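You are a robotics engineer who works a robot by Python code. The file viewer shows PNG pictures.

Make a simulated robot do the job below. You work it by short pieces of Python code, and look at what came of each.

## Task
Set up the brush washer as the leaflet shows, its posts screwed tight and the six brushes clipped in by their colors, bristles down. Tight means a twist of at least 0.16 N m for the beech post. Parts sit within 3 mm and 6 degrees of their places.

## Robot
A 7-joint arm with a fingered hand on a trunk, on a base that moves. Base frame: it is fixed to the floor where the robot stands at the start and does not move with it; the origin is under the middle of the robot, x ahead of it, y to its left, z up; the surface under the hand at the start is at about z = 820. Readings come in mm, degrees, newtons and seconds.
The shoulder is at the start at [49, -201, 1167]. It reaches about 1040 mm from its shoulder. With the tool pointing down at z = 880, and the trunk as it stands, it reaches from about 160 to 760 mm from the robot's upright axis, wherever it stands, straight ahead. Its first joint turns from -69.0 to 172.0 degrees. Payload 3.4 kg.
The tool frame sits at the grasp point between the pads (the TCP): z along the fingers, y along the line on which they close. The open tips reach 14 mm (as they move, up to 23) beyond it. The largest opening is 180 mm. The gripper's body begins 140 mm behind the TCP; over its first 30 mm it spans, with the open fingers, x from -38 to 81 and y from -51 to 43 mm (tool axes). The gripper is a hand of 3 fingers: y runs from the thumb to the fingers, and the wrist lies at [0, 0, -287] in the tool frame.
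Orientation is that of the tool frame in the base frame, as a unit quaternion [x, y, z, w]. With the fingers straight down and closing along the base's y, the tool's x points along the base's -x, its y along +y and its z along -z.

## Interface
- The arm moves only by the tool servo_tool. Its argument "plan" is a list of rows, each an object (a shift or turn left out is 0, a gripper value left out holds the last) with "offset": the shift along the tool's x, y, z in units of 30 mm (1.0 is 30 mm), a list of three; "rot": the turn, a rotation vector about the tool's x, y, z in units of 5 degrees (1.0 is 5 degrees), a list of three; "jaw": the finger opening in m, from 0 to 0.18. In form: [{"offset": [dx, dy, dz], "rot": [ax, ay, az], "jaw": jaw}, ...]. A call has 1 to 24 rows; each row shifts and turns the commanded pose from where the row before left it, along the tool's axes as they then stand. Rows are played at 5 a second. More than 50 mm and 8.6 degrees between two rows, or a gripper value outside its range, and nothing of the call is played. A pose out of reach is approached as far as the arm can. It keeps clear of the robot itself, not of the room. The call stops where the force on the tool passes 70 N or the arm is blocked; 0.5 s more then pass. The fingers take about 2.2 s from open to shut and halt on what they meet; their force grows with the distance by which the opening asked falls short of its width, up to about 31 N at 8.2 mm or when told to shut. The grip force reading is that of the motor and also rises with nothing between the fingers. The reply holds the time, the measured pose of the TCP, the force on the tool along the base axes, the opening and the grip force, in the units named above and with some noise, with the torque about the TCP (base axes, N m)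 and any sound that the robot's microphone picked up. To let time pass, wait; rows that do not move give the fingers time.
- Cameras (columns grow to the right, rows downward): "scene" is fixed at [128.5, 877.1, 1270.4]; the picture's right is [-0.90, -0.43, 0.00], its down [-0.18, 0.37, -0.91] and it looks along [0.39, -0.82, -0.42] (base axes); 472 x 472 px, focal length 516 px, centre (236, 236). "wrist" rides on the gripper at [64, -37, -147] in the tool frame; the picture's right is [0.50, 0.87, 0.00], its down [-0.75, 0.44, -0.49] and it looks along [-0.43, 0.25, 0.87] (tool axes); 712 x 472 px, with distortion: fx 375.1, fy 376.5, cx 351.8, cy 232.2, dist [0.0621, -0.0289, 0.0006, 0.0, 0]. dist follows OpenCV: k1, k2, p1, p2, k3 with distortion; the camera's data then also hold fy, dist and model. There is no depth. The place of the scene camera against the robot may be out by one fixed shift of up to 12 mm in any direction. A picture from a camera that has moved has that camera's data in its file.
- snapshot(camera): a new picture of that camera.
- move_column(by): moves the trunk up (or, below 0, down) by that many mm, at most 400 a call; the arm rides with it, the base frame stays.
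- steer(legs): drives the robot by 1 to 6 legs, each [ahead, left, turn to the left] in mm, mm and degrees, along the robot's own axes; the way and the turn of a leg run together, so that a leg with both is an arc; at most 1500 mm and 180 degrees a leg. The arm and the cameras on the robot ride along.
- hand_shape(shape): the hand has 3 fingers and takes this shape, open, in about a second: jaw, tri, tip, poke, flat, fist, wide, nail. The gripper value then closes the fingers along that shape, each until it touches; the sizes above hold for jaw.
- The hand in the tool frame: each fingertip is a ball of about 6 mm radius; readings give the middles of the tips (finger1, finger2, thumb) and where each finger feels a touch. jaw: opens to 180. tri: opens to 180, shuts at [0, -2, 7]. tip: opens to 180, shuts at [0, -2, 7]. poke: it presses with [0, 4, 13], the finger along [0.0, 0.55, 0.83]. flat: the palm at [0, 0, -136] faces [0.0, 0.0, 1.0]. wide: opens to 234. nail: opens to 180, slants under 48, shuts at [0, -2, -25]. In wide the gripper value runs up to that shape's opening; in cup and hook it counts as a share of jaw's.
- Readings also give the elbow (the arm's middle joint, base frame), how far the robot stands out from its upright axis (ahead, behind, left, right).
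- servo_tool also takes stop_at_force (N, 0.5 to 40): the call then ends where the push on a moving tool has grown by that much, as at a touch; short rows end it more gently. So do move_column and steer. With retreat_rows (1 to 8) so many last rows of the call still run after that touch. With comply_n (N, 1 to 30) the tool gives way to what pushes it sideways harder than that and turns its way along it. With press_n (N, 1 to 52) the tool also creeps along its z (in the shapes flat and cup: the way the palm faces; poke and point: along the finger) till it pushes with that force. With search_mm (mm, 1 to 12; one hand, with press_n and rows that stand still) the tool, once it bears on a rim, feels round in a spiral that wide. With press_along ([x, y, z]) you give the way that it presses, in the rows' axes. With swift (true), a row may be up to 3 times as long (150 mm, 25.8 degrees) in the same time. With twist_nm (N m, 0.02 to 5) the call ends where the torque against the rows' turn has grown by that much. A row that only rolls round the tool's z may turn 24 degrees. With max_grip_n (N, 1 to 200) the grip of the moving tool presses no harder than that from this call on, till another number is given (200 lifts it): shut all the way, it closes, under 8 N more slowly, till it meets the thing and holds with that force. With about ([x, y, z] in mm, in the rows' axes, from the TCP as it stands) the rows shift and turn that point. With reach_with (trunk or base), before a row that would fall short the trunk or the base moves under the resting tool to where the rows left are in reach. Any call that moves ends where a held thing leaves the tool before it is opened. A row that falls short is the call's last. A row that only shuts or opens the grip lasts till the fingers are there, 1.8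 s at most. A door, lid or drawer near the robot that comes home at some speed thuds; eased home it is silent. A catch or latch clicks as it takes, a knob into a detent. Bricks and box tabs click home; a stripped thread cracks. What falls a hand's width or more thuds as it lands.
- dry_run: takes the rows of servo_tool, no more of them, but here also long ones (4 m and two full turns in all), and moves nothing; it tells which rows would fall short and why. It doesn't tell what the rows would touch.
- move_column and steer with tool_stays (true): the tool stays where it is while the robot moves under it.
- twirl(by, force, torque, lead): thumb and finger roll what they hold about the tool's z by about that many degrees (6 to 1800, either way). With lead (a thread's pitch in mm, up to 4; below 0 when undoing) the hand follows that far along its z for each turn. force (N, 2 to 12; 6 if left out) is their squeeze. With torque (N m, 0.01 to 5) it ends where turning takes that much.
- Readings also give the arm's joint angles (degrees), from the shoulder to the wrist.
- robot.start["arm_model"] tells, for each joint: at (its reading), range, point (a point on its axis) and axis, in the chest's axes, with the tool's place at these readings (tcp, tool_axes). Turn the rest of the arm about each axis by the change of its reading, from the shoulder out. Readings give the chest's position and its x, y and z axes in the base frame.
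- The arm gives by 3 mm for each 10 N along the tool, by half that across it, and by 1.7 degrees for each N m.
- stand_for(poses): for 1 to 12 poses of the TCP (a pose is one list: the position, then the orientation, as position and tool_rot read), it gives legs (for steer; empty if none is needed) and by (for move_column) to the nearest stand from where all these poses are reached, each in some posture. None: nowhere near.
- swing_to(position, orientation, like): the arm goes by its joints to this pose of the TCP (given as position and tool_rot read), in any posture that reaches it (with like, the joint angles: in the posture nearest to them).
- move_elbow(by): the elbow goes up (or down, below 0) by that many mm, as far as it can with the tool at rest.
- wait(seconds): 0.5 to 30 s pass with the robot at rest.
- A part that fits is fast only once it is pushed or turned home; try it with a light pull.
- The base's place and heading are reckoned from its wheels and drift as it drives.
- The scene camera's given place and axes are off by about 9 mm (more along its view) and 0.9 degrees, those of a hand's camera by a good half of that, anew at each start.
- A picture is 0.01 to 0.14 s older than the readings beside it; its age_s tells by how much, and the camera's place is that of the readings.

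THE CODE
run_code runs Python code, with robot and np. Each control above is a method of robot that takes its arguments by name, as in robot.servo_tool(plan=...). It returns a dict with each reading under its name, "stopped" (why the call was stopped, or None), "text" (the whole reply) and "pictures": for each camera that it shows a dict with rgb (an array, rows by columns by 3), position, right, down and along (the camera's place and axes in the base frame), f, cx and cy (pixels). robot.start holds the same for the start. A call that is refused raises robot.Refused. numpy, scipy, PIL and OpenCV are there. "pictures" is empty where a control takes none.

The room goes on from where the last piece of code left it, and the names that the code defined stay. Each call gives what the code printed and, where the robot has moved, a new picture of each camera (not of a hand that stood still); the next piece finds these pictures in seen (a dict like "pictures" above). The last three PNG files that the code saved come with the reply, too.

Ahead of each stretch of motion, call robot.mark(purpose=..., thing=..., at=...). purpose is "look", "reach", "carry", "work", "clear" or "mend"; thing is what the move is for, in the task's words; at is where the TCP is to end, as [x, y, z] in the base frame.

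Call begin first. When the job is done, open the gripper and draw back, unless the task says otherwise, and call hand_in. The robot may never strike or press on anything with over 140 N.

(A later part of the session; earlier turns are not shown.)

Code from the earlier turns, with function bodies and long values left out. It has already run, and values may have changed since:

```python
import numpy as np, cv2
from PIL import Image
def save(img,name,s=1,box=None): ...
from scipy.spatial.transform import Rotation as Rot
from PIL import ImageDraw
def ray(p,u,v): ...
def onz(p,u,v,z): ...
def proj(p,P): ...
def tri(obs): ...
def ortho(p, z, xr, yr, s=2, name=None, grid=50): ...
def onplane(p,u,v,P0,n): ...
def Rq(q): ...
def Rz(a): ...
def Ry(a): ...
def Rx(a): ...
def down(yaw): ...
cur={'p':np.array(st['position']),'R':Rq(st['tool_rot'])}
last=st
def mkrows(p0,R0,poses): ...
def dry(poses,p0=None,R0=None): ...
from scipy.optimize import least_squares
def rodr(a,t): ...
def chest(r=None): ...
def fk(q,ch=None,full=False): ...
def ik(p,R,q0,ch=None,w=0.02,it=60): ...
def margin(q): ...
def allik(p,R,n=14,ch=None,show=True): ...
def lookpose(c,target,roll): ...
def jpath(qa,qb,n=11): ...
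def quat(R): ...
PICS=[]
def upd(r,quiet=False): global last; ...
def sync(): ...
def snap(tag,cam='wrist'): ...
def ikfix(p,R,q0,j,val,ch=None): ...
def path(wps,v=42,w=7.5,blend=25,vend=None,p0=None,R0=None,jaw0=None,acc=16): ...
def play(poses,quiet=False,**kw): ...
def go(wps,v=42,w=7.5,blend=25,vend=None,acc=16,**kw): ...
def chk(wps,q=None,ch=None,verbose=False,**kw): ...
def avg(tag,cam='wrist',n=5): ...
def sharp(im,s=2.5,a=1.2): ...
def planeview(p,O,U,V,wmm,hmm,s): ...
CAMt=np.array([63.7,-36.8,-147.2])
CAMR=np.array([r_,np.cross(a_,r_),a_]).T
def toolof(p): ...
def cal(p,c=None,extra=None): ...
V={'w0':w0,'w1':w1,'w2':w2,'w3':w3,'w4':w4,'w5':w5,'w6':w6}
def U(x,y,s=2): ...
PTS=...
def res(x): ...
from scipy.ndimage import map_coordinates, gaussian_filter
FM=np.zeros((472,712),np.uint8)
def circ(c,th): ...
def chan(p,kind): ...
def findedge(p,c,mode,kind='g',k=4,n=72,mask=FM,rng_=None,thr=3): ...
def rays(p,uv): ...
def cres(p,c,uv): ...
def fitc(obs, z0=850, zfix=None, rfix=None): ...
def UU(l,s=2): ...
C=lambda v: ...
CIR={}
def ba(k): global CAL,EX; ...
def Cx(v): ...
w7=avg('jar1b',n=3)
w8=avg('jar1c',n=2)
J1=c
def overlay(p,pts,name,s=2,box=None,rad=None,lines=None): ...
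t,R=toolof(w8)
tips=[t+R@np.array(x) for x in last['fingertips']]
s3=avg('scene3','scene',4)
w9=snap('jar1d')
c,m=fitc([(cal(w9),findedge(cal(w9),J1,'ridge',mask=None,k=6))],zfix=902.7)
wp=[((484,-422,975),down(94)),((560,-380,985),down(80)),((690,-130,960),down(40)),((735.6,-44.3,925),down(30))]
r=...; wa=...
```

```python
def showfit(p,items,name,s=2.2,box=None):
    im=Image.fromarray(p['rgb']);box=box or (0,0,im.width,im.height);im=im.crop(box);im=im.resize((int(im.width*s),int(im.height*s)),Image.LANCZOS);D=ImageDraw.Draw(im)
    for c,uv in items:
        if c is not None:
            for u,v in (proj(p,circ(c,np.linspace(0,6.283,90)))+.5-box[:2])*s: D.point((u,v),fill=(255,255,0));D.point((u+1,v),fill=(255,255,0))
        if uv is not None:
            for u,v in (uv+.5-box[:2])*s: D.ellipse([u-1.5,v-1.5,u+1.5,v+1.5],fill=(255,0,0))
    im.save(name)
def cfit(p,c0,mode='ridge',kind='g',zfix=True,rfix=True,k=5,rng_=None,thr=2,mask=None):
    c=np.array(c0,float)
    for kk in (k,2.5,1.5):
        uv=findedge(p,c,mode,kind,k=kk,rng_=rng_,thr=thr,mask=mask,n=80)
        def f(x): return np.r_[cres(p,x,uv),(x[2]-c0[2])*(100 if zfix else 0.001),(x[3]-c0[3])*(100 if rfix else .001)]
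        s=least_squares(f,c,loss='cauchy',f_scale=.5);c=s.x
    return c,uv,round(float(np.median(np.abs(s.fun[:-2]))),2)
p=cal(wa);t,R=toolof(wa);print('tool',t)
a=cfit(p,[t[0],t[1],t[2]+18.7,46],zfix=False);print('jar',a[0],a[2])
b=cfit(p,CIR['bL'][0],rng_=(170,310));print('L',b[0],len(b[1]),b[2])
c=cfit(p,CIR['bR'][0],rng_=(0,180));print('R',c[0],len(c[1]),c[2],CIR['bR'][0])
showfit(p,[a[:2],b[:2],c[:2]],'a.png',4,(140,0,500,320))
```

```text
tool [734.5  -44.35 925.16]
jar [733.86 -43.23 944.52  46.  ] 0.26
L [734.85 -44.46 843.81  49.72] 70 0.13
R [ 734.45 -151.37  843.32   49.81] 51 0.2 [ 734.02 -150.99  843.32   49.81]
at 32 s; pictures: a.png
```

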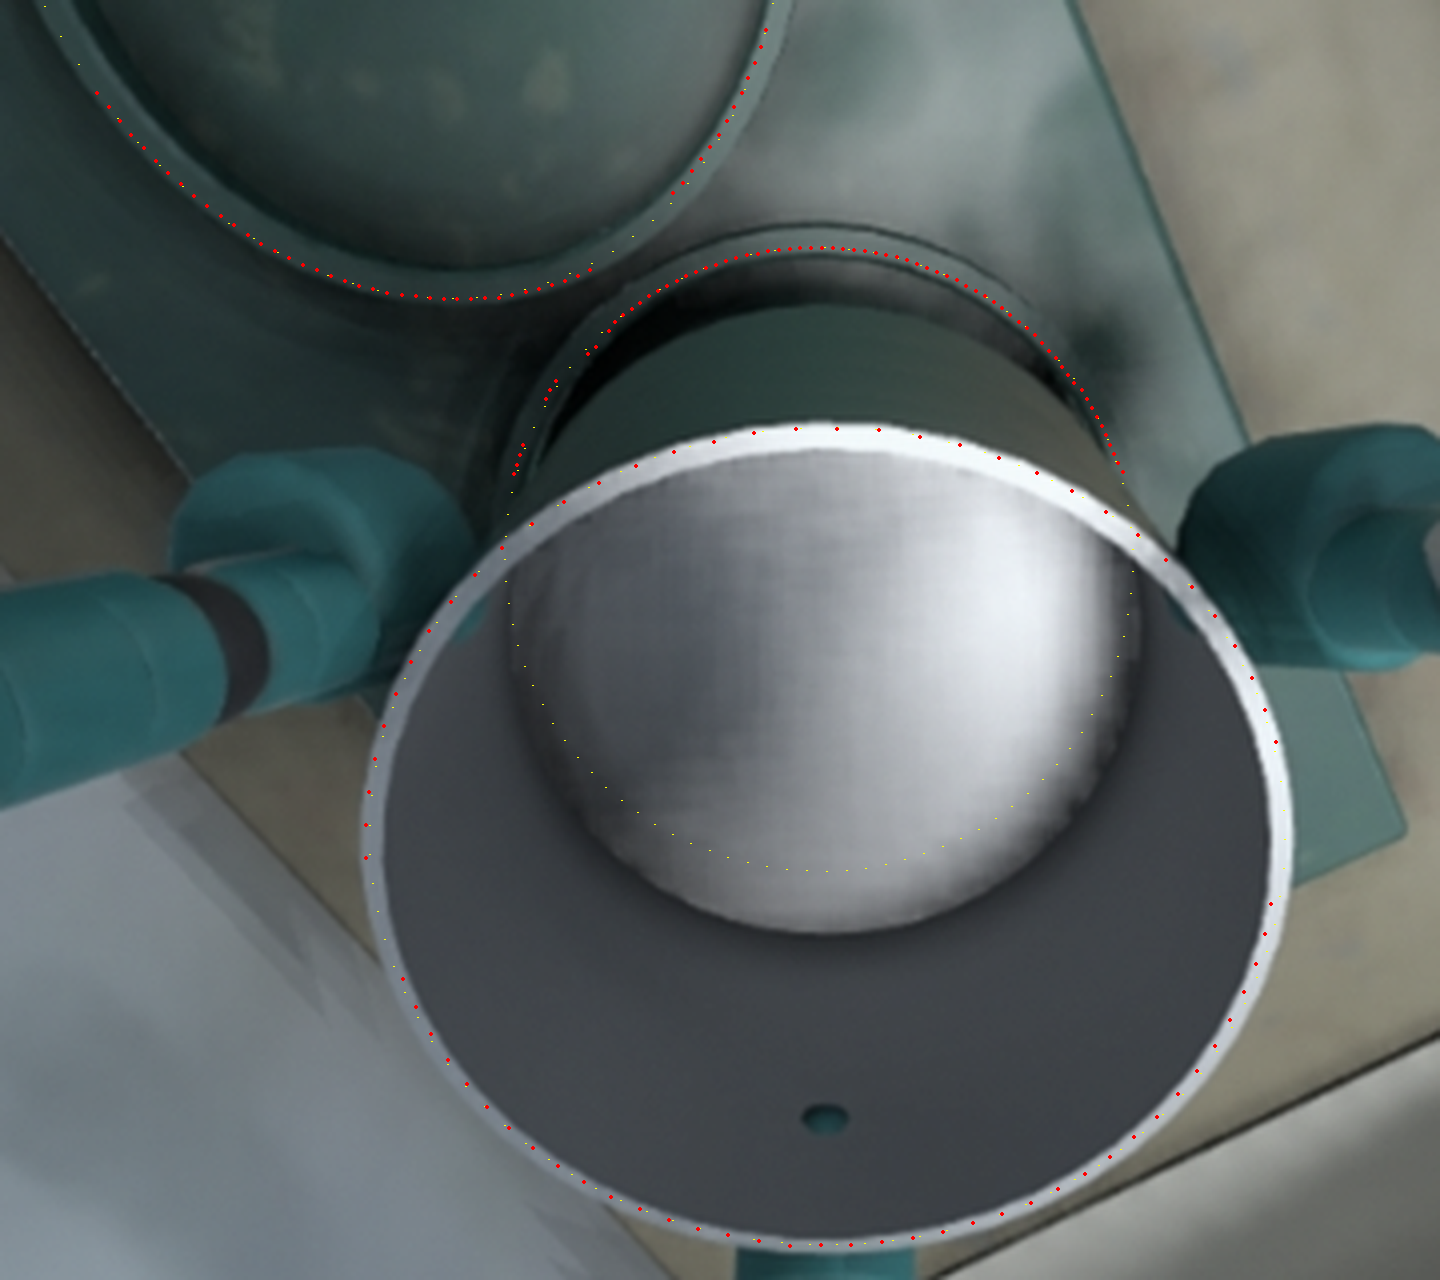

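```python
def findedge(p,c,mode,kind='g',k=4,n=72,mask=FM,rng_=None,thr=3,wd=None):
    th=np.linspace(0,2*np.pi,n,endpoint=False) if rng_ is None else np.radians(np.linspace(*rng_,n))
    uv=proj(p,circ(c,th));uv2=proj(p,circ(c,th+1e-3));t=uv2-uv;t/=np.linalg.norm(t,axis=1)[:,None];nn=np.stack([t[:,1],-t[:,0]],1)
    o=proj(p,circ([c[0],c[1],c[2],c[3]+1],th))-uv;sc=(o*nn).sum(1);nn*=np.sign(sc)[:,None];sc=np.abs(sc)
    wd=wd or (3.0 if c[3]>48 else 2.0)
    g=gaussian_filter(chan(p,kind),0.6);s=np.arange(-k-8,k+8.01,.1);out=[];H,W=g.shape
    for i in range(len(th)):
        u,v=uv[i]
        if not(k+3<u<W-k-4 and k+3<v<H-k-4) or (mask is not None and mask[int(v),int(u)]):continue
        pr=np.mean([map_coordinates(g,[v+s*nn[i,1]+d*t[i,1],u+s*nn[i,0]+d*t[i,0]],order=1,mode='nearest') for d in(-1,0,1)],0)
        gr=np.gradient(gaussian_filter(pr,5))*10
        if mode=='ridge':
            h=max(int(round(wd*sc[i]*5)),10);a=np.roll(gr,h);b=-np.roll(gr,-h);f=2*np.sqrt(np.maximum(a,0)*np.maximum(b,0))
        elif mode=='out': f=-gr
        elif mode=='in': f=gr
        else: f=np.abs(gr)
        m=np.abs(s)<=k;j=np.argmax(np.where(m,f,-1e9))
        if f[j]>thr and abs(s[j])<k-.15: out.append(uv[i]+s[j]*nn[i])
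    return np.array(out).reshape(-1,2)
a=cfit(p,[t[0],t[1],t[2]+18.7,46],zfix=False);b=cfit(p,CIR['bL'][0],rng_=(170,310));c=cfit(p,CIR['bR'][0],rng_=(0,180));print(a[0],b[0],c[0])
d=(b[0][:2]+c[0][:2]+np.array([1.54,106.8]))/2-a[0][:2];print(d)
def rel(dx=0,dy=0,dz=0): return cur['p']+np.array([dx,dy,dz])
if np.linalg.norm(d)<4:
    go([(rel(d[0],d[1],-17),None)],v=12)
    r=go([(rel(dz=-20),None)],v=4,acc=4,stop_at_force=4)
    print(r['text'])
```

```text
[734.28 -42.5  943.88  46.  ] [734.58 -45.4  843.81  49.72] [ 732.78 -151.54  843.32   49.81]
[ 0.17 -2.56]
t 32.6 stop None p [736.3, -46.4, 907.0] F [-0.1, -0.1, -1.2] T [0.02, 0.0, 0.0] open 86.3 gf 11.8 q [99.5, 10.7, -93.4, 38.7, -85.6, 91.0, 87.8]
   touch : [[40.8, 23.8, 6.6], [-41.3, 25.5, 7.3], [0.1, -44.1, 6.9]]
   joints allow a turn about the tool's z of : [80.0, -250.0]
  err [ 0.53  0.46 -1.  ] [ 0.25 -0.05  0.02] rows 2
t 34.6 stop stopped in row 6: the force on the tool changed by as much as was asked; the commanded pose now lies on the row's line, as far along as the tool got p [736.0, -46.3, 889.5] F [-0.4, 0.5, 1.4] T [0.05, 0.06, -0.02] open 85.9 gf 11.7 q [98.1, 10.8, -93.7, 38.8, -86.0, 89.7, 87.8]
   touch : [[40.2, 24.9, 7.3], [-41.1, 24.6, 7.4], [0.3, -43.4, 5.5]]
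   joints allow a turn about the tool's z of : [80.0, -260.0]
   stopped in row 6 : the force on the tool changed by as much as was asked; the commanded pose now lies on the row's line, as far along as the tool got
STOPPED stopped in row 6: the force on the tool changed by as much as was asked; the commanded pose now lies on the row's line, as far along as the tool got
time_s: 34.6
position: [736.0, -46.3, 889.5]
tool_rot: [-0.26, 0.966, 0.003, 0.0]
force: [-0.4, 0.5, 1.4]
wrist_torque: [0.05, 0.06, -0.02]
opening: 85.9
gripper_force: 11.7
shape: jaw
fingertips: [[43.1, 26.3, 6.0], [-43.9, 26.4, 6.9], [-0.5, -48.0, 5.9]]
touch: [[40.2, 24.9, 7.3], [-41.1, 24.6, 7.4], [0.3, -43.4, 5.5]]
joint angles: [98.1, 10.8, -93.7, 38.8, -86.0, 89.7, 87.8]
elbow: [431.3, -243.5, 1179.4]
joints allow a turn about the tool's z of: [80.0, -260.0]
trunk travel left (down, up): [-273.0, 270.0]
robot x, y, heading: [0.0, -0.7, 0.2]
stands out: [811.0, 256.0, 238.0, 317.0]
chest position: [34.4, -3.1, 1165.9]
chest axes: [[0.9947, 0.0003, -0.1027], [0.0, 1.0, 0.0026], [0.1027, -0.0025, 0.9947]]
stopped in row 6: the force on the tool changed by as much as was asked; the commanded pose now lies on the row's line, as far along as the tool got
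at 35 s; pictures: scene, wrist
```

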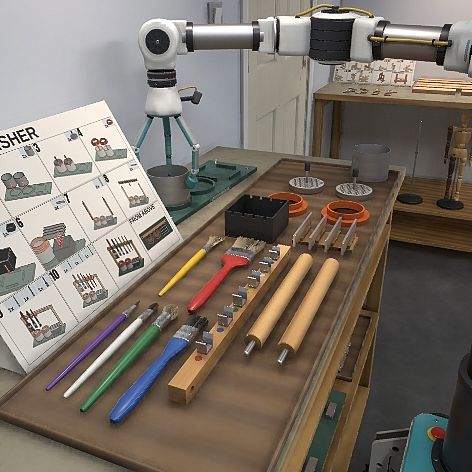

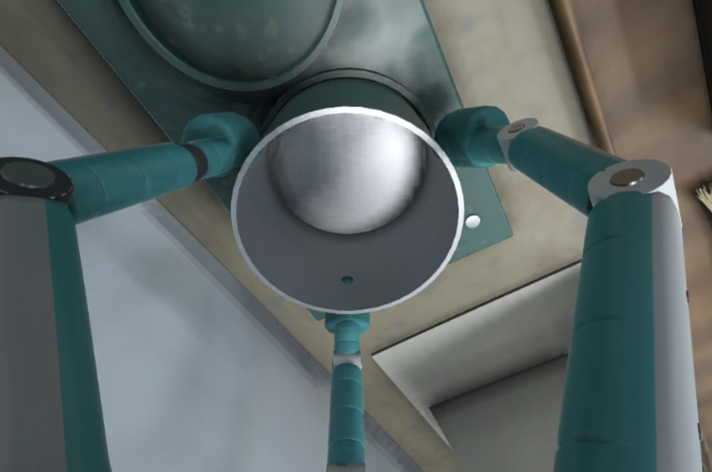

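```python
c2=cfit(cal(w8),[372,-432,902.7,46],k=12);print(c2[0],c2[2]);J2=c2[0]
robot.mark(purpose='clear',thing='first jar',at=[736,-46,950])
play([(cur['p'],cur['R'],130)],max_grip_n=8)
robot.mark(purpose='reach',thing='second jar',at=[J2[0],J2[1],884])
wp=[((733,-48,962),down(30)),((660,-150,985),down(24)),((430,-390,980),down(5)),((J2[0],J2[1],945),down(0))]
chk(wp);go(wp,blend=20)
wb=avg('jar2',n=2);p=cal(wb);t,R=toolof(wb)
a=cfit(p,J2,k=8);print(a[0],a[2],t,last['fingertips'])
```

```text
[ 372.52 -426.4   902.7    46.  ] 0.19
t 36.0 stop None p [736.0, -46.6, 889.0] F [-0.7, -0.1, -0.4] T [-0.01, -0.04, 0.01] open 130.0 gf 0.0 q [98.1, 10.8, -93.7, 39.0, -86.0, 89.6, 87.9]
   mean force : [0.04, 0.24, 0.61]
   joints allow a turn about the tool's z of : [80.0, -260.0]
  err [ 0.  -0.3 -0.5] [-0.08 -0.14 -0.11] rows 1
chk worst 0.0 margin 13.7 end q [106.94  93.6  -90.17 114.47 -85.96 100.24 111.25]
t 39.9 stop None p [369.9, -425.5, 948.2] F [-0.7, 0.7, -0.3] T [0.03, 0.02, 0.02] open 129.9 gf 0.1 q [106.3, 92.9, -88.4, 115.8, -85.7, 101.3, 113.4]
   joints allow a turn about the tool's z of : [60.0, -280.0]
  err [-2.62  0.9   3.2 ] [-0.23 -0.11 -0.23] rows 17
[ 368.78 -427.4   902.7    45.8 ] 0.01 [ 368.55 -426.47  948.2 ] [[61.9, 35.6, 8.4], [-61.3, 36.2, 8.6], [-0.7, -70.2, 7.8]]
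at 40 s; pictures: scene, wrist
```

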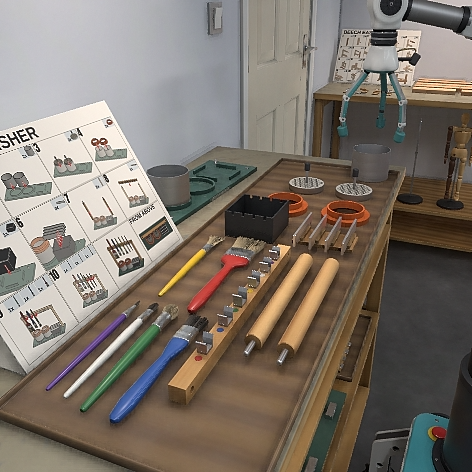

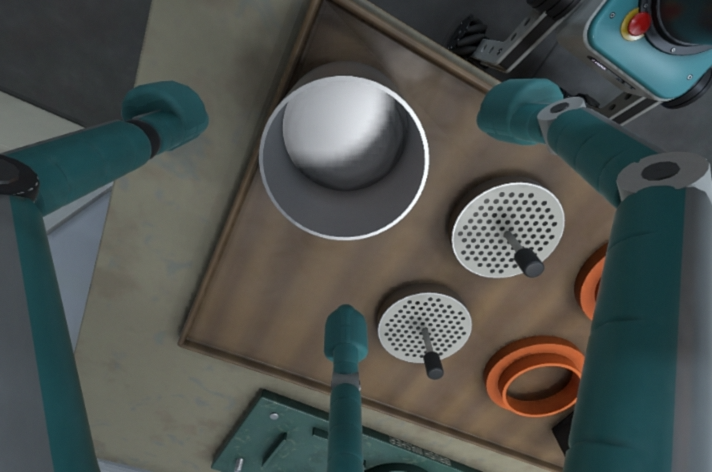

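```python
def fuse(p,wc=0.15):
    if p.get('fused') or p.get('cam')!='wrist': return p
    t,R=toolof(p);R2=Rq(p['tq']);Rm=Rot.from_matrix([R,R2]).mean().as_matrix();tm=wc*t+(1-wc)*p['tp']
    if np.linalg.norm(t-p['tp'])>4.5: print('pose differs',t-p['tp']);tm=t
    p['raw']=(t,R);p['position']=tm+Rm@CAMt;p['right'],p['down'],p['along']=(Rm@CAMR).T;p['fused']=True;return p
for p in PICS:fuse(p)
V.update(w7=w7,w8=w8,wa=wa,wb=wb)
CIR.pop('jar2');CIR['jar2b']=(np.array([371,-426.5,902.7,46]),'ridge','g',['w8','wb'])
CIR['jar1b']=(np.array([480.6,-424,902.7,46]),'ridge','g',['w8','w7'])
for n,vs in dict(sv1=['w7','w8','wb'],sv2=['w7','wb'],c1=['w8','wb'],c2=['w8']).items(): CIR[n]=CIR[n][:3]+(CIR[n][3]+vs,)
CIR['bR']=CIR['bR'][:3]+(CIR['bR'][3]+['wa'],)
PTS['screwR']+= [('wb',(274.5,415.5))]
EX={}
E=ba(3);E=ba(1.5);print({k:v[:3] for k,v in EX.items()})
```

```text
CAL [ 2.11  4.73 -5.67 -0.11  0.44  0.31] sd [0.37 1.25 2.06 0.06 0.06 0.07]
jar1 [ 552.55 -402.05  902.22   46.09] {'w6': (72, 0.06), 'w5': (29, 0.06), 'w0': (43, 0.07)}
sv1 [ 489.3  -275.84  843.76   43.07] {'w6': (69, 0.12), 'w5': (19, 0.11), 'w0': (72, 0.1), 'w1': (20, 0.11), 'w7': (68, 0.07), 'w8': (68, 0.07), 'wb': (69, 0.09)}
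sv2 [ 373.26 -278.27  843.69   43.07] {'w6': (40, 0.09), 'w0': (45, 0.09), 'w7': (41, 0.07), 'wb': (71, 0.07)}
c1 [ 491.55 -134.48  851.72   37.66] {'w0': (72, 0.39), 'w1': (72, 0.09), 'w6': (56, 0.13), 'w5': (22, 0.08), 'w8': (72, 0.14), 'wb': (53, 0.07)}
c2 [ 356.86 -141.03  851.67   37.56] {'w0': (72, 0.21), 'w1': (51, 0.08), 'w6': (72, 0.11), 'w8': (56, 0.08)}
bL [734.72 -43.68 845.58  49.85] {'w0': (49, 0.06), 'w1': (71, 0.16), 'w4': (72, 0.16), 'w5': (51, 0.12)}
bR [ 733.1  -150.43  845.25   49.87] {'w0': (72, 0.13), 'w1': (72, 0.12), 'w4': (72, 0.14), 'w5': (72, 0.12), 'wa': (24, 0.14)}
jar2b [ 370.15 -426.66  902.36   46.06] {'w8': (72, 0.05), 'wb': (72, 0.07)}
jar1b [ 480.56 -424.    903.1    45.9 ] {'w8': (71, 0.08), 'w7': (70, 0.07)}
screwR [ 680.59 -342.54  836.2 ]
screwL [687.63  27.95 833.94]
yel [539.   291.47 833.93]
knob1 [ 489.07 -275.43  891.57]
knob2 [ 373.2  -278.47  891.78]
leafc [803.24 111.1  825.97]
purp [553.83 325.06 833.56]
CAL [ 2.11  4.76 -5.65 -0.1   0.44  0.31] sd [0.37 1.24 2.06 0.06 0.06 0.07]
jar1 [ 552.54 -402.05  902.21   46.09] {'w6': (72, 0.09), 'w5': (29, 0.08), 'w0': (44, 0.1)}
sv1 [ 489.29 -275.83  843.73   43.07] {'w6': (68, 0.1), 'w5': (19, 0.09), 'w0': (72, 0.1), 'w1': (21, 0.18), 'w7': (68, 0.1), 'w8': (68, 0.09), 'wb': (69, 0.1)}
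sv2 [ 373.25 -278.27  843.64   43.07] {'w6': (41, 0.09), 'w0': (45, 0.1), 'w7': (41, 0.09), 'wb': (69, 0.08)}
c1 [ 491.56 -134.45  851.65   37.66] {'w0': (72, 0.4), 'w1': (72, 0.1), 'w6': (54, 0.11), 'w5': (23, 0.07), 'w8': (72, 0.11), 'wb': (53, 0.1)}
c2 [ 356.84 -141.    851.59   37.58] {'w0': (72, 0.2), 'w1': (51, 0.1), 'w6': (72, 0.11), 'w8': (56, 0.11)}
bL [734.69 -43.71 845.57  49.85] {'w0': (49, 0.09), 'w1': (70, 0.11), 'w4': (72, 0.18), 'w5': (49, 0.1)}
bR [ 733.07 -150.43  845.25   49.86] {'w0': (72, 0.1), 'w1': (72, 0.1), 'w4': (72, 0.19), 'w5': (72, 0.1), 'wa': (27, 0.15)}
jar2b [ 370.14 -426.65  902.36   46.06] {'w8': (72, 0.09), 'wb': (70, 0.1)}
jar1b [ 480.55 -424.    903.08   45.9 ] {'w8': (70, 0.09), 'w7': (69, 0.08)}
screwR [ 680.58 -342.54  836.16]
screwL [687.63  27.95 833.92]
yel [539.01 291.48 833.88]
knob1 [ 489.07 -275.43  891.54]
knob2 [ 373.19 -278.46  891.74]
leafc [803.23 111.09 825.93]
purp [553.84 325.07 833.5 ]
{'w0': array([ 0.14,  0.15, -0.3 ]), 'w1': array([ 0.13, -0.04,  0.04]), 'w2': array([-0.18,  0.17,  0.01]), 'w3': array([-0.24, -0.11, -0.1 ]), 'w4': array([ 0.16, -0.  , -0.36]), 'w5': array([-0.11,  0.47,  0.73]), 'w6': array([-0.32, -0.28, -0.2 ]), 'w7': array([ 0.32,  0.02, -0.54]), 'w8': array([-0.13,  0.33,  0.02]), 'wa': array([ 0.31, -0.36,  0.14]), 'wb': array([-0.07, -0.36,  0.57])}
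at 40 s; pictures: none, as the robot has not moved
```

```python
def look(tag,n=2):
    p=fuse(avg(tag,n=n));return cal(p)
def syncp(): cur['p']=np.array(last['position'])
def grip(j,f=None,**kw):
    if f: kw['max_grip_n']=f
    r=play([(cur['p'],cur['R'],j)],**kw);print('  tips',r['fingertips']);return r
syncp();go([((370.1,-426.6,884),down(0))],v=20)
r=grip(0,8)
```

```text
t 41.2 stop None p [369.7, -428.4, 882.6] F [0.9, 0.5, -0.1] T [-0.01, -0.03, 0.04] open 129.9 gf 0.1 q [99.8, 94.2, -92.5, 116.8, -90.1, 91.8, 112.8]
   joints allow a turn about the tool's z of : [60.0, -280.0]
  err [-0.4 -1.8 -1.4] [-0.23  0.   -0.23] rows 4
t 43.2 stop None p [369.7, -428.4, 882.6] F [0.9, 0.1, 0.2] T [-0.01, -0.01, -0.02] open 86.3 gf 8.4 q [99.9, 94.3, -92.5, 116.8, -90.1, 91.7, 112.8]
   mean force : [0.01, 0.07, 0.05]
   touch : [[40.9, 22.1, 6.8], [-42.2, 25.1, 7.0], [-0.8, -43.2, 6.9]]
   joints allow a turn about the tool's z of : [60.0, -280.0]
  err [-0.4 -1.8 -1.4] [-0.23  0.   -0.23] rows 1
  tips [[43.8, 26.2, 7.1], [-44.7, 26.9, 6.9], [0.5, -47.4, 7.1]]
at 43 s; pictures: scene, wrist
```

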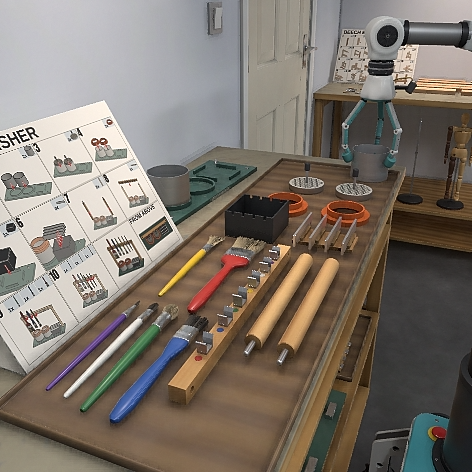

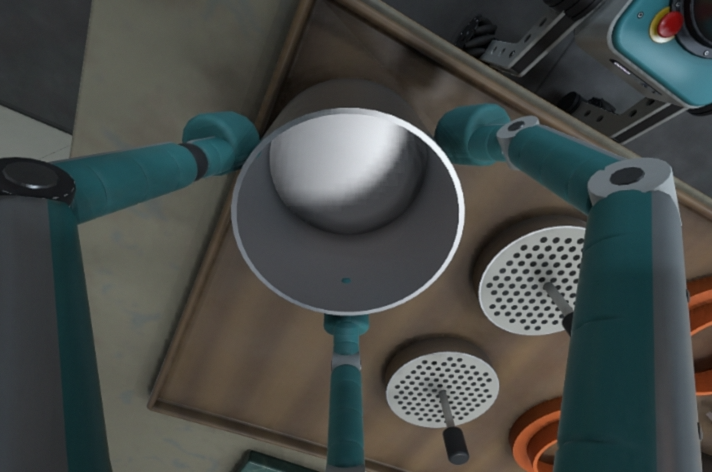

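```python
robot.mark(purpose='carry',thing='second jar',at=[733,-151,889])
wp=[((374,-427,955),down(0)),((620,-370,970),down(0)),((730,-180,950),down(0)),((733.3,-152,918),down(0))]
r=go(wp);print(r['fingertips'])
p=look('jar2 over');t=p['tp']
a=cfit(p,[t[0],t[1],t[2]+20,46],zfix=False);b=cfit(p,CIR['bR'][0],rng_=(140,290));j=cfit(p,[735,-44,909,46],zfix=False,rng_=(0,200));print(a[0],b[0],len(b[1]),j[0],len(j[1]))
showfit(p,[a[:2],b[:2],j[:2]],'a.png',2.3)
```

```text
t 47.2 stop None p [734.4, -154.1, 915.6] F [0.4, 0.0, -1.6] T [-0.01, 0.01, -0.02] open 86.2 gf 7.9 q [100.4, 22.8, -92.5, 46.1, -86.9, 92.4, 113.6]
   touch : [[39.9, 23.9, 7.3], [-41.1, 25.3, 7.3], [-0.7, -43.5, 7.4]]
   joints allow a turn about the tool's z of : [60.0, -280.0]
  err [ 1.1 -2.1 -2.4] [-0.34  0.   -0.34] rows 17
[[43.8, 26.2, 7.1], [-44.7, 26.9, 6.9], [0.5, -47.4, 7.1]]
[ 735.18 -151.37  934.58   46.  ] [ 733.2  -151.43  845.25   49.86] 55 [735.64 -44.99 909.52  46.  ] 44
at 47 s; pictures: scene, wrist, a.png
```

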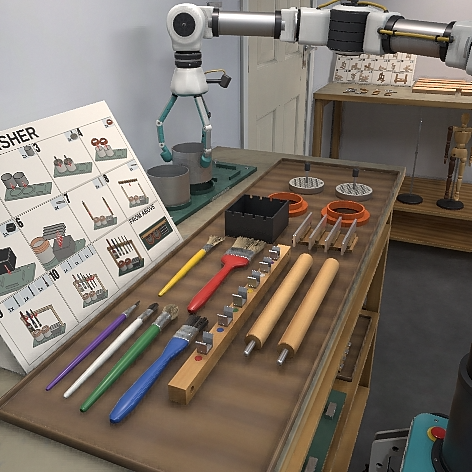

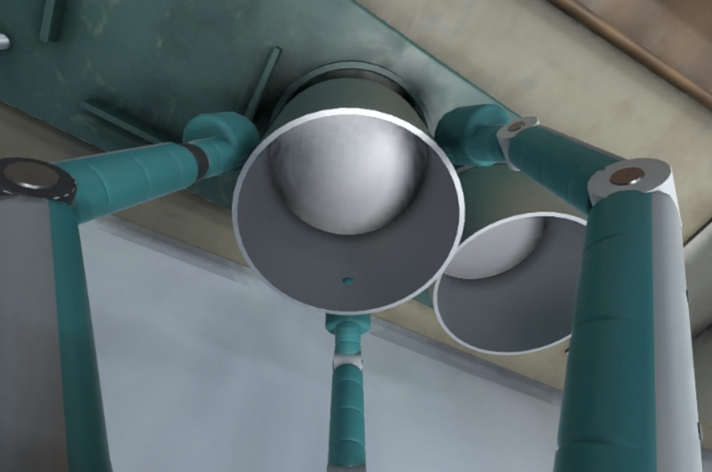

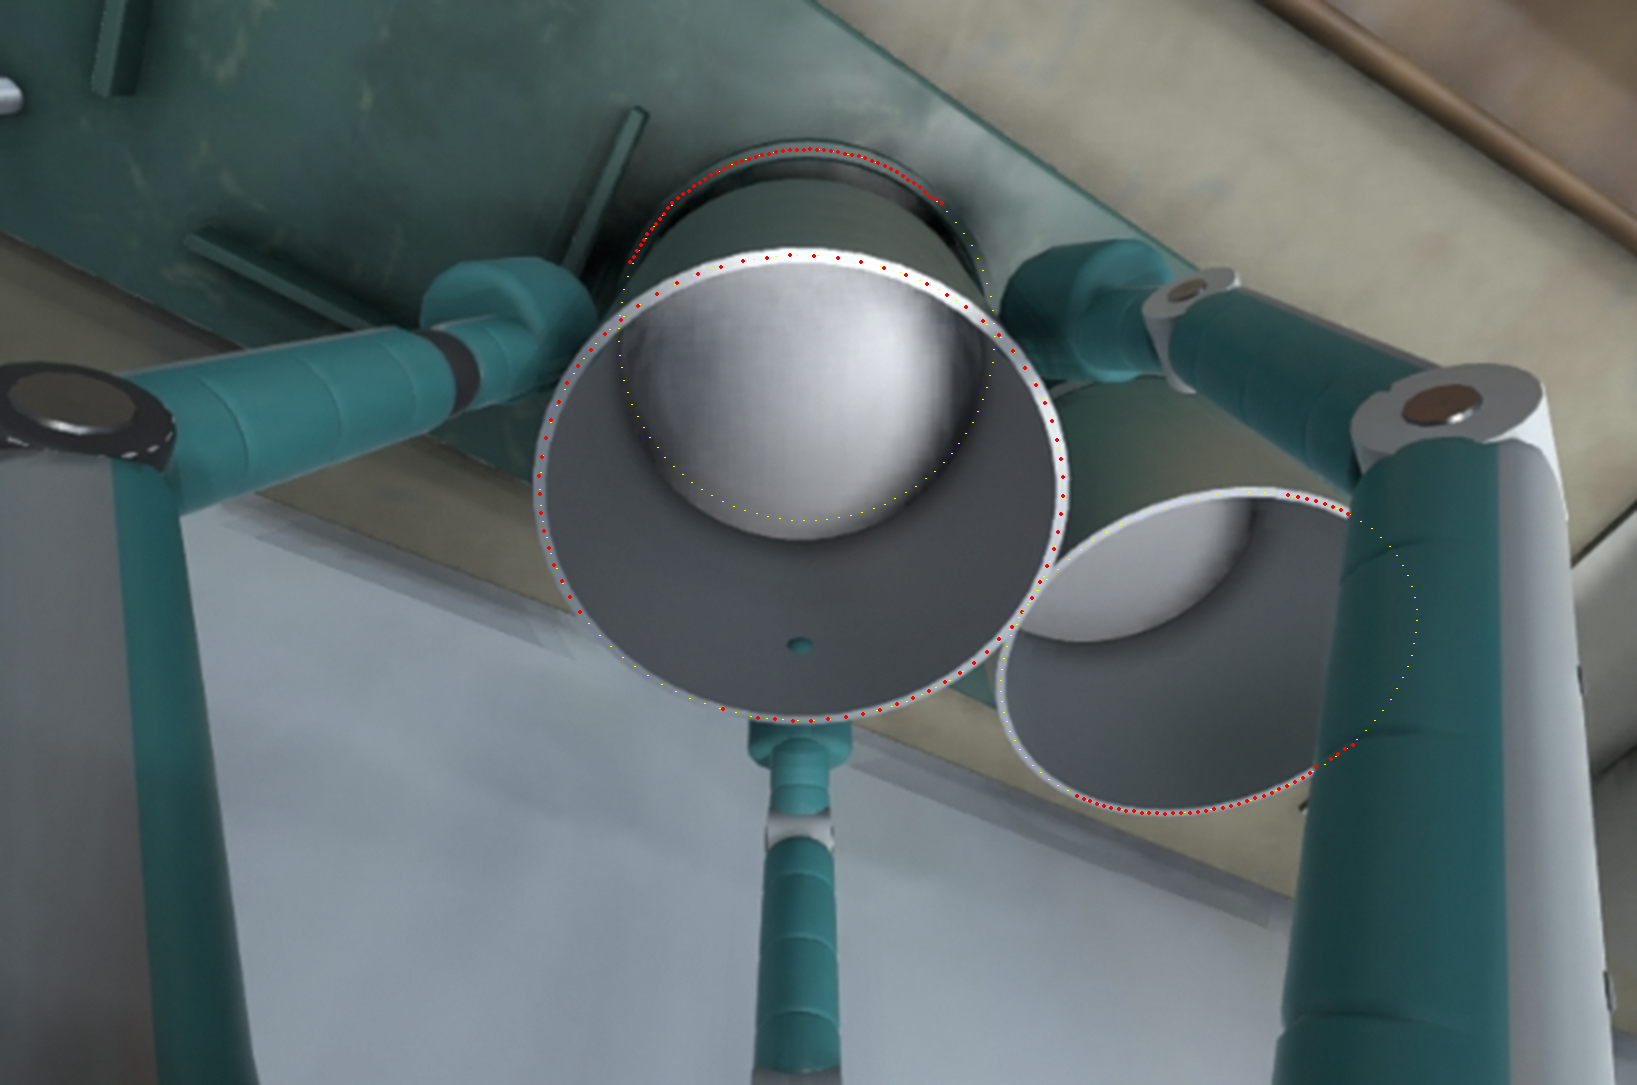

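```python
syncp()
r=go([(rel(-1.7,0.3,-8),None),(rel(-1.7,0.3,-30),None)],v=5,acc=5,blend=2,stop_at_force=3.5)
p=look('jar2 set');t=p['tp'];a=cfit(p,[t[0],t[1]+2,t[2]+20,46],zfix=False);print(a[0])
```

```text
t 49.2 stop stopped in row 7: the force on the tool changed by as much as was asked; the commanded pose now lies on the row's line, as far along as the tool got p [732.0, -153.4, 890.2] F [-0.5, 0.7, 0.2] T [0.02, 0.0, 0.0] open 86.2 gf 7.6 q [98.5, 23.1, -92.8, 46.9, -87.5, 90.3, 114.0]
   touch : [[40.5, 24.9, 6.3], [-41.9, 24.6, 7.1], [-1.9, -43.8, 7.4]]
   joints allow a turn about the tool's z of : [60.0, -280.0]
   stopped in row 7 : the force on the tool changed by as much as was asked; the commanded pose now lies on the row's line, as far along as the tool got
STOPPED stopped in row 7: the force on the tool changed by as much as was asked; the commanded pose now lies on the row's line, as far along as the tool got
[ 732.89 -151.07  909.71   46.  ]
at 49 s; pictures: scene, wrist
```

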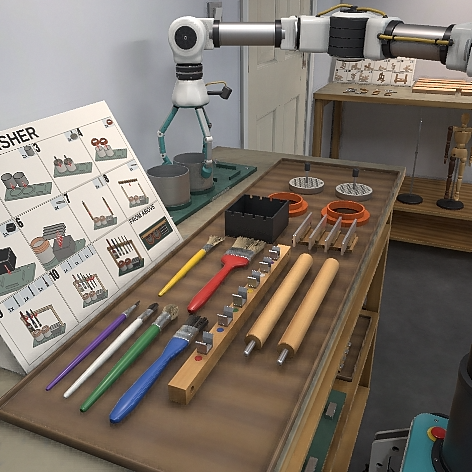

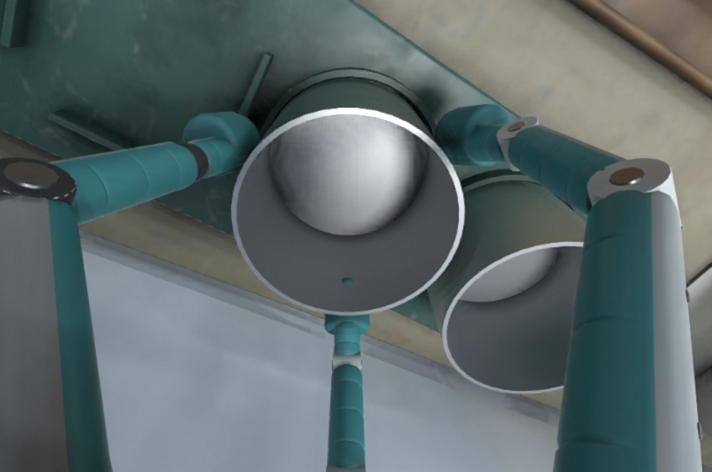

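```python
robot.mark(purpose='clear',thing='second jar',at=[730,-153,950])
grip(112)
robot.mark(purpose='reach',thing='first sieve',at=[489,-275.5,889])
wp=[((730,-154,948),down(0)),((690,-175,965),down(0))]
wp2=[((510,-265,950),down(0),40),((489.1,-275.5,925),down(0),40)]
ps=path(wp+wp2,blend=15)
# one jaw command, given once the tips are above the jars
k=next(i for i,x in enumerate(ps) if x[0][0]<700)
ps=[(x[0],x[1],None if i<k else 40) for i,x in enumerate(ps)]
r=play(ps);print(r['fingertips'])
p=look('sv1');a=cfit(p,CIR['sv1'][0],'out');print(a[0],len(a[1]));showfit(p,[a[:2]],'a.png',2)
```

```text
t 50.6 stop None p [731.7, -153.0, 889.7] F [-0.4, -0.3, 0.7] T [-0.04, -0.01, -0.03] open 110.7 gf 0.0 q [98.4, 23.2, -92.8, 47.1, -87.5, 90.3, 114.1]
   mean force : [-0.08, 0.02, 0.3]
   joints allow a turn about the tool's z of : [60.0, -280.0]
  err [-0.3  0.4 -0.5] [0. 0. 0.] rows 1
  tips [[53.0, 31.3, 7.4], [-54.0, 30.7, 7.7], [0.3, -62.3, 6.3]]
t 53.4 stop None p [489.0, -274.9, 925.1] F [0.3, 0.1, 0.0] T [-0.01, 0.0, -0.01] open 39.9 gf 0.1 q [105.3, 64.1, -92.5, 106.4, -85.0, 94.5, 132.2]
   joints allow a turn about the tool's z of : [40.0, -300.0]
  err [-0.1  0.6  0.1] [-0.11 -0.23  0.23] rows 11
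[[22.8, 13.2, 7.0], [-22.1, 13.3, 7.5], [0.3, -26.0, 6.9]]
[ 489.01 -275.46  843.73   43.06] 57
at 53 s; pictures: scene, wrist, a.png
```

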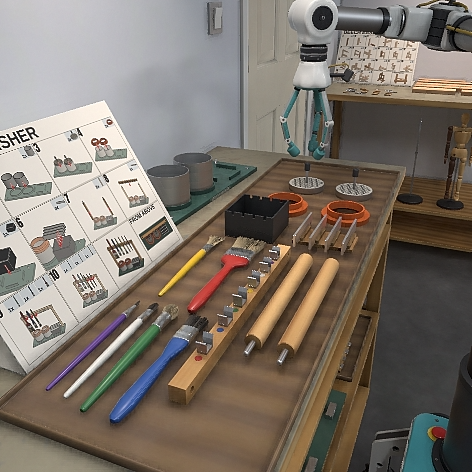

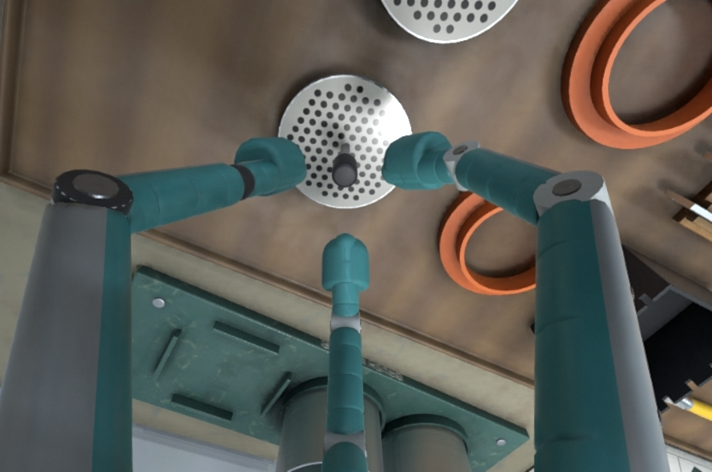

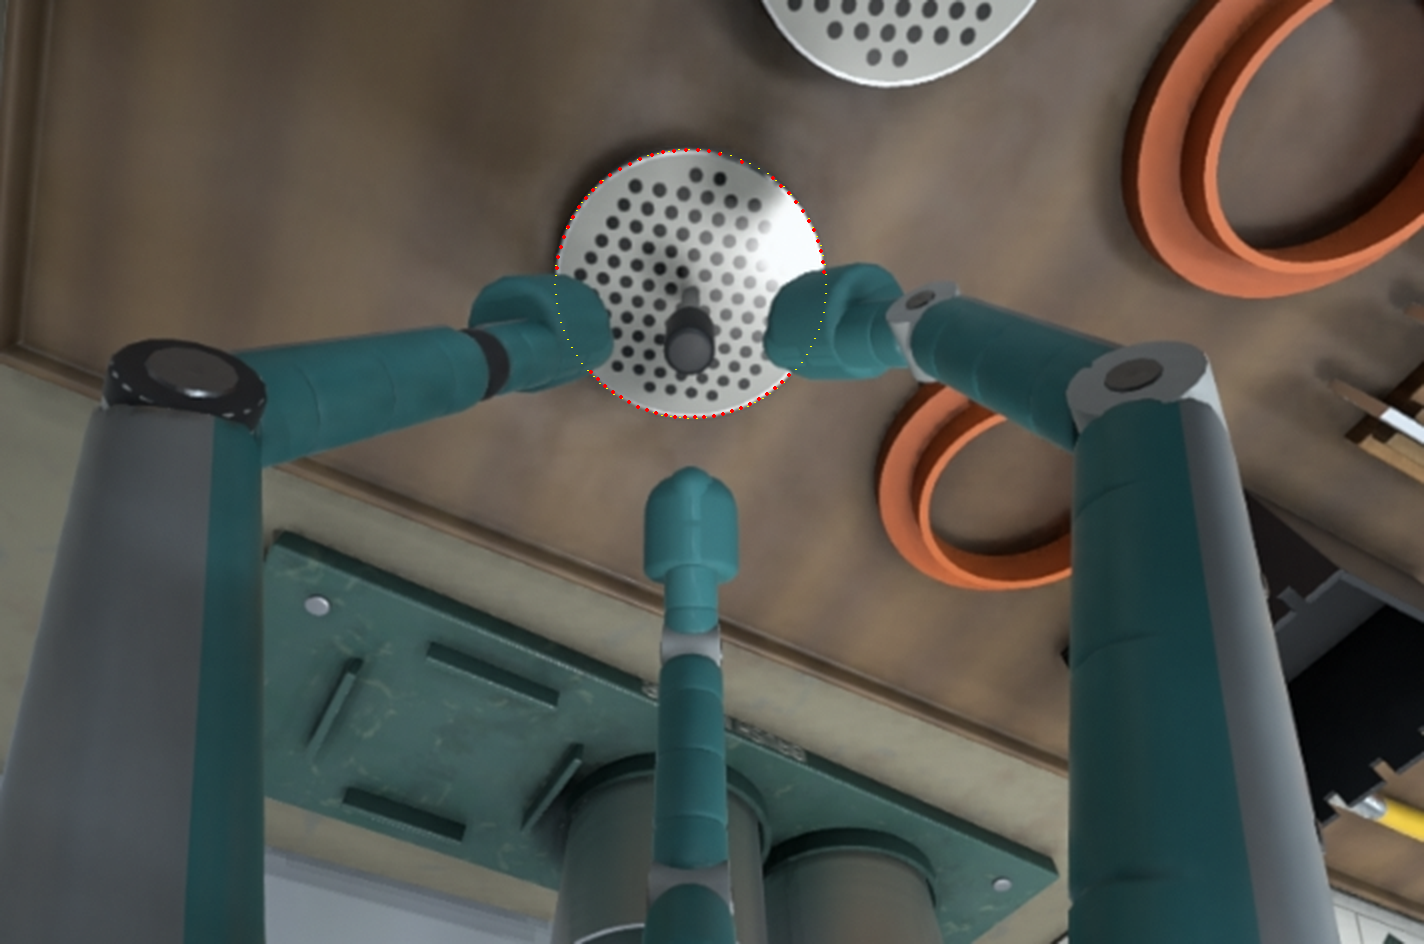

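```python
syncp();go([((489.1,-275.6,888),down(0))],v=16)
r=grip(0,8)
if r['gripper_force']>4 and r['opening']>4:
    robot.mark(purpose='carry',thing='first sieve',at=[735,-44.5,897])
    r=go([((491,-274,960),down(0)),((600,-170,1000),down(10)),((715,-62,1000),down(20)),((735.2,-44.5,988),down(20))],blend=20);print(r['fingertips'])
    p=look('sv1 over');save(p['rgb'],'a.png',2)
```

```text
t 54.5 stop None p [490.5, -277.1, 888.5] F [-0.4, 0.1, 0.4] T [-0.03, 0.02, 0.02] open 40.2 gf 0.1 q [100.1, 64.0, -93.8, 106.1, -88.5, 89.8, 131.8]
   joints allow a turn about the tool's z of : [40.0, -300.0]
  err [ 1.4 -1.5  0.5] [-0.11 -0.11  0.23] rows 3
t 56.3 stop None p [490.2, -277.1, 888.6] F [-0.5, -0.3, -0.3] T [-0.01, -0.01, -0.01] open 7.9 gf 5.4 q [100.1, 64.0, -93.8, 106.1, -88.5, 89.8, 131.8]
   mean force : [0.1, -0.03, -0.08]
   touch : [[6.9, 5.5, 8.5], [-6.3, 4.1, 6.7], [-0.2, -4.6, 7.4]]
   joints allow a turn about the tool's z of : [40.0, -300.0]
  err [ 1.1 -1.5  0.6] [-0.11 -0.11  0.23] rows 1
  tips [[10.8, 8.1, 7.9], [-9.9, 6.1, 7.0], [0.1, -7.4, 6.1]]
t 59.2 stop None p [735.7, -44.1, 988.2] F [0.4, -0.3, -0.3] T [-0.02, 0.0, 0.03] open 7.2 gf 7.4 q [104.5, 8.6, -90.4, 34.4, -86.0, 97.7, 96.1]
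   touch : [[6.5, 5.1, 8.3], [-5.3, 4.1, 6.9], [-0.6, -5.1, 7.6]]
   joints allow a turn about the tool's z of : [70.0, -260.0]
  err [0.5 0.4 0.2] [-0.02  0.11 -0.08] rows 12
[[11.0, 6.9, 7.6], [-9.4, 5.0, 7.1], [0.1, -7.4, 6.1]]
at 59 s; pictures: scene, wrist, a.png
```

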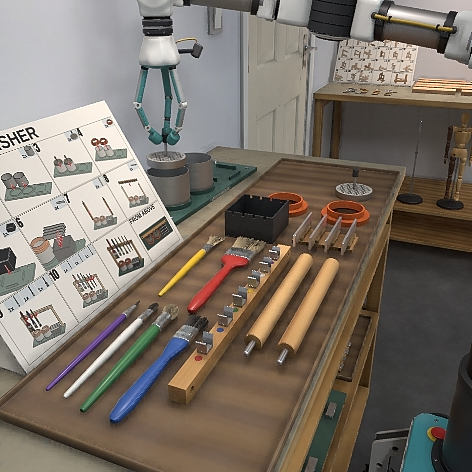

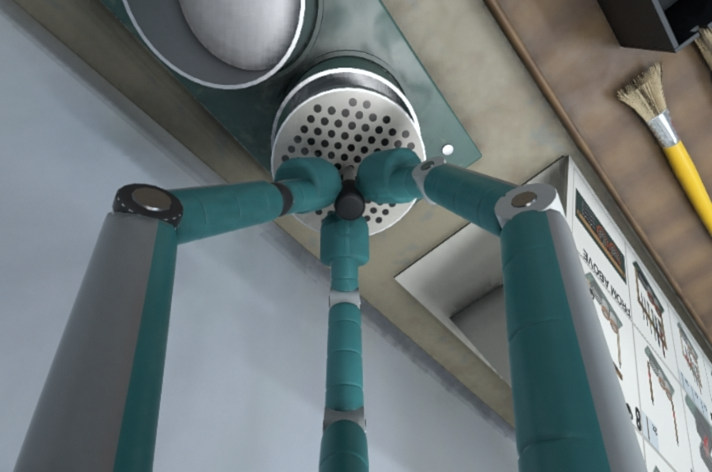

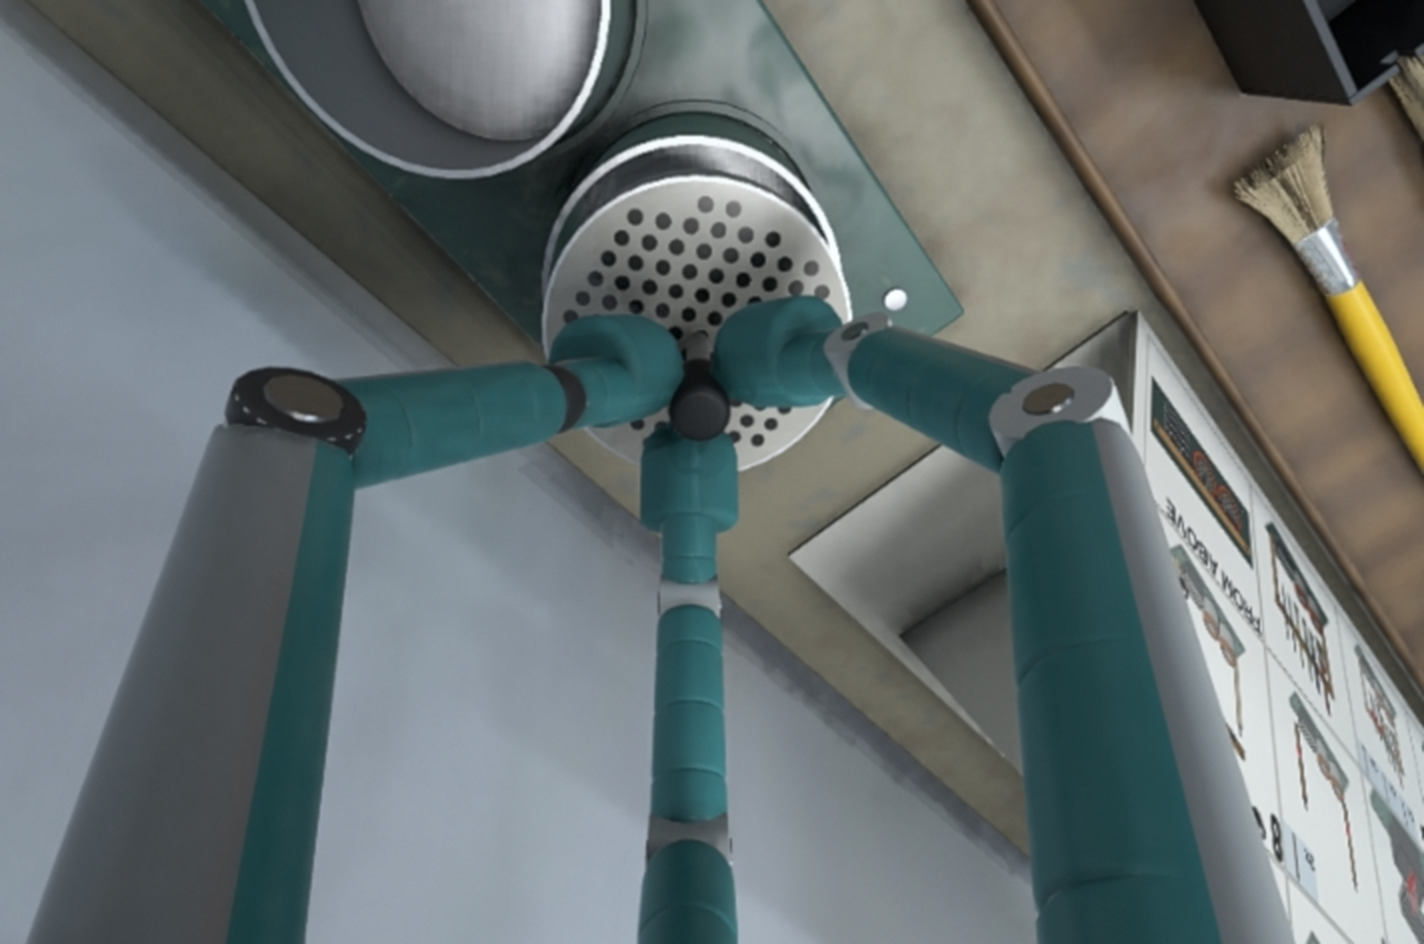

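```python
t=p['tp'];a=cfit(p,[t[0],t[1]+2,t[2]-44.8,43.07],'out',rng_=(150,305),k=6);b=cfit(p,[735.4,-44.8,909.5,46],rng_=(160,300));print(a[0],len(a[1]),a[2],b[0],len(b[1]),b[2])
j=cfit(p,[733,-151,909.5,46],rng_=(-20,150));print(j[0]);JR=j[0]
showfit(p,[a[:2],b[:2],j[:2]],'a.png',4,(100,0,460,260))
```

```text
[734.88 -41.91 943.4   43.07] 77 0.12 [735.2  -43.96 909.5   46.  ] 80 0.09
[ 733.79 -150.83  909.5    46.  ]
at 59 s; pictures: a.png
```

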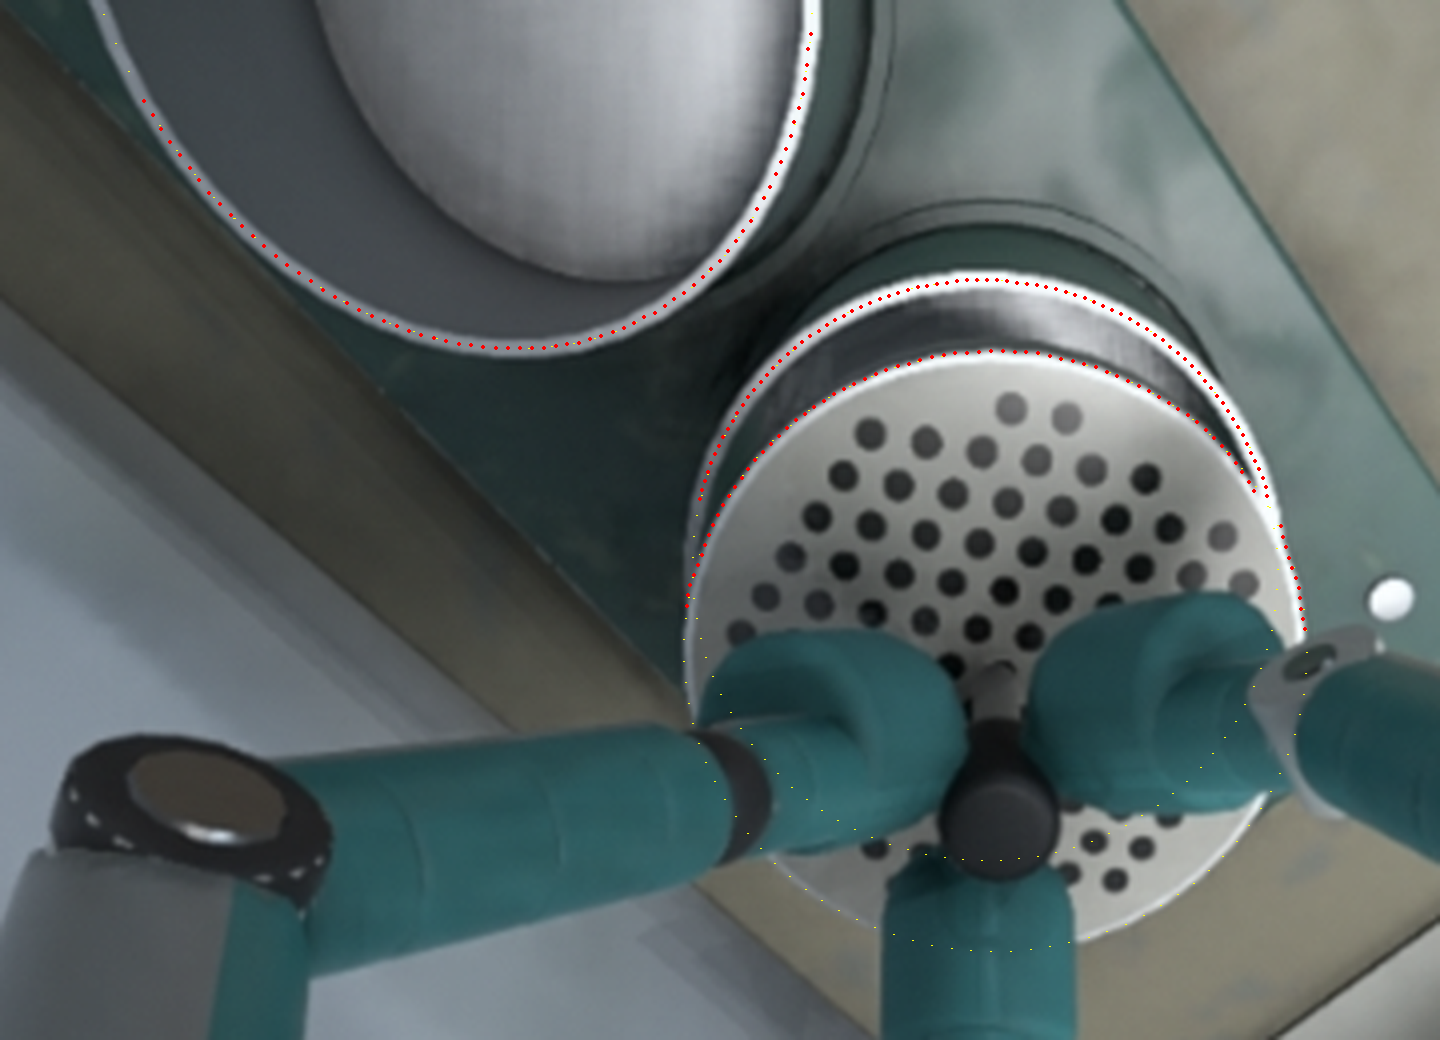

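```python
syncp()
r=go([(rel(0.3,-2.2,-8),None),((cur['p'][0]+.3,cur['p'][1]-2.2,893),None)],v=6,acc=6,blend=2,stop_at_force=3)
print(r['fingertips'])
```

```text
t 63.7 stop stopped in row 17: the force on the tool changed by as much as was asked; the commanded pose now lies on the row's line, as far along as the tool got p [736.2, -47.3, 898.3] F [0.4, 0.8, -0.1] T [-0.01, -0.01, 0.0] open 7.2 gf 6.2 q [97.7, 10.4, -91.8, 38.0, -87.9, 90.7, 97.7]
   touch : [[6.5, 5.5, 7.7], [-6.1, 4.4, 6.6], [0.4, -4.1, 7.6]]
   joints allow a turn about the tool's z of : [70.0, -260.0]
   stopped in row 17 : the force on the tool changed by as much as was asked; the commanded pose now lies on the row's line, as far along as the tool got
STOPPED stopped in row 17: the force on the tool changed by as much as was asked; the commanded pose now lies on the row's line, as far along as the tool got
[[10.6, 6.1, 7.4], [-10.2, 5.5, 7.5], [0.1, -7.4, 6.1]]
at 64 s; pictures: scene, wrist
```

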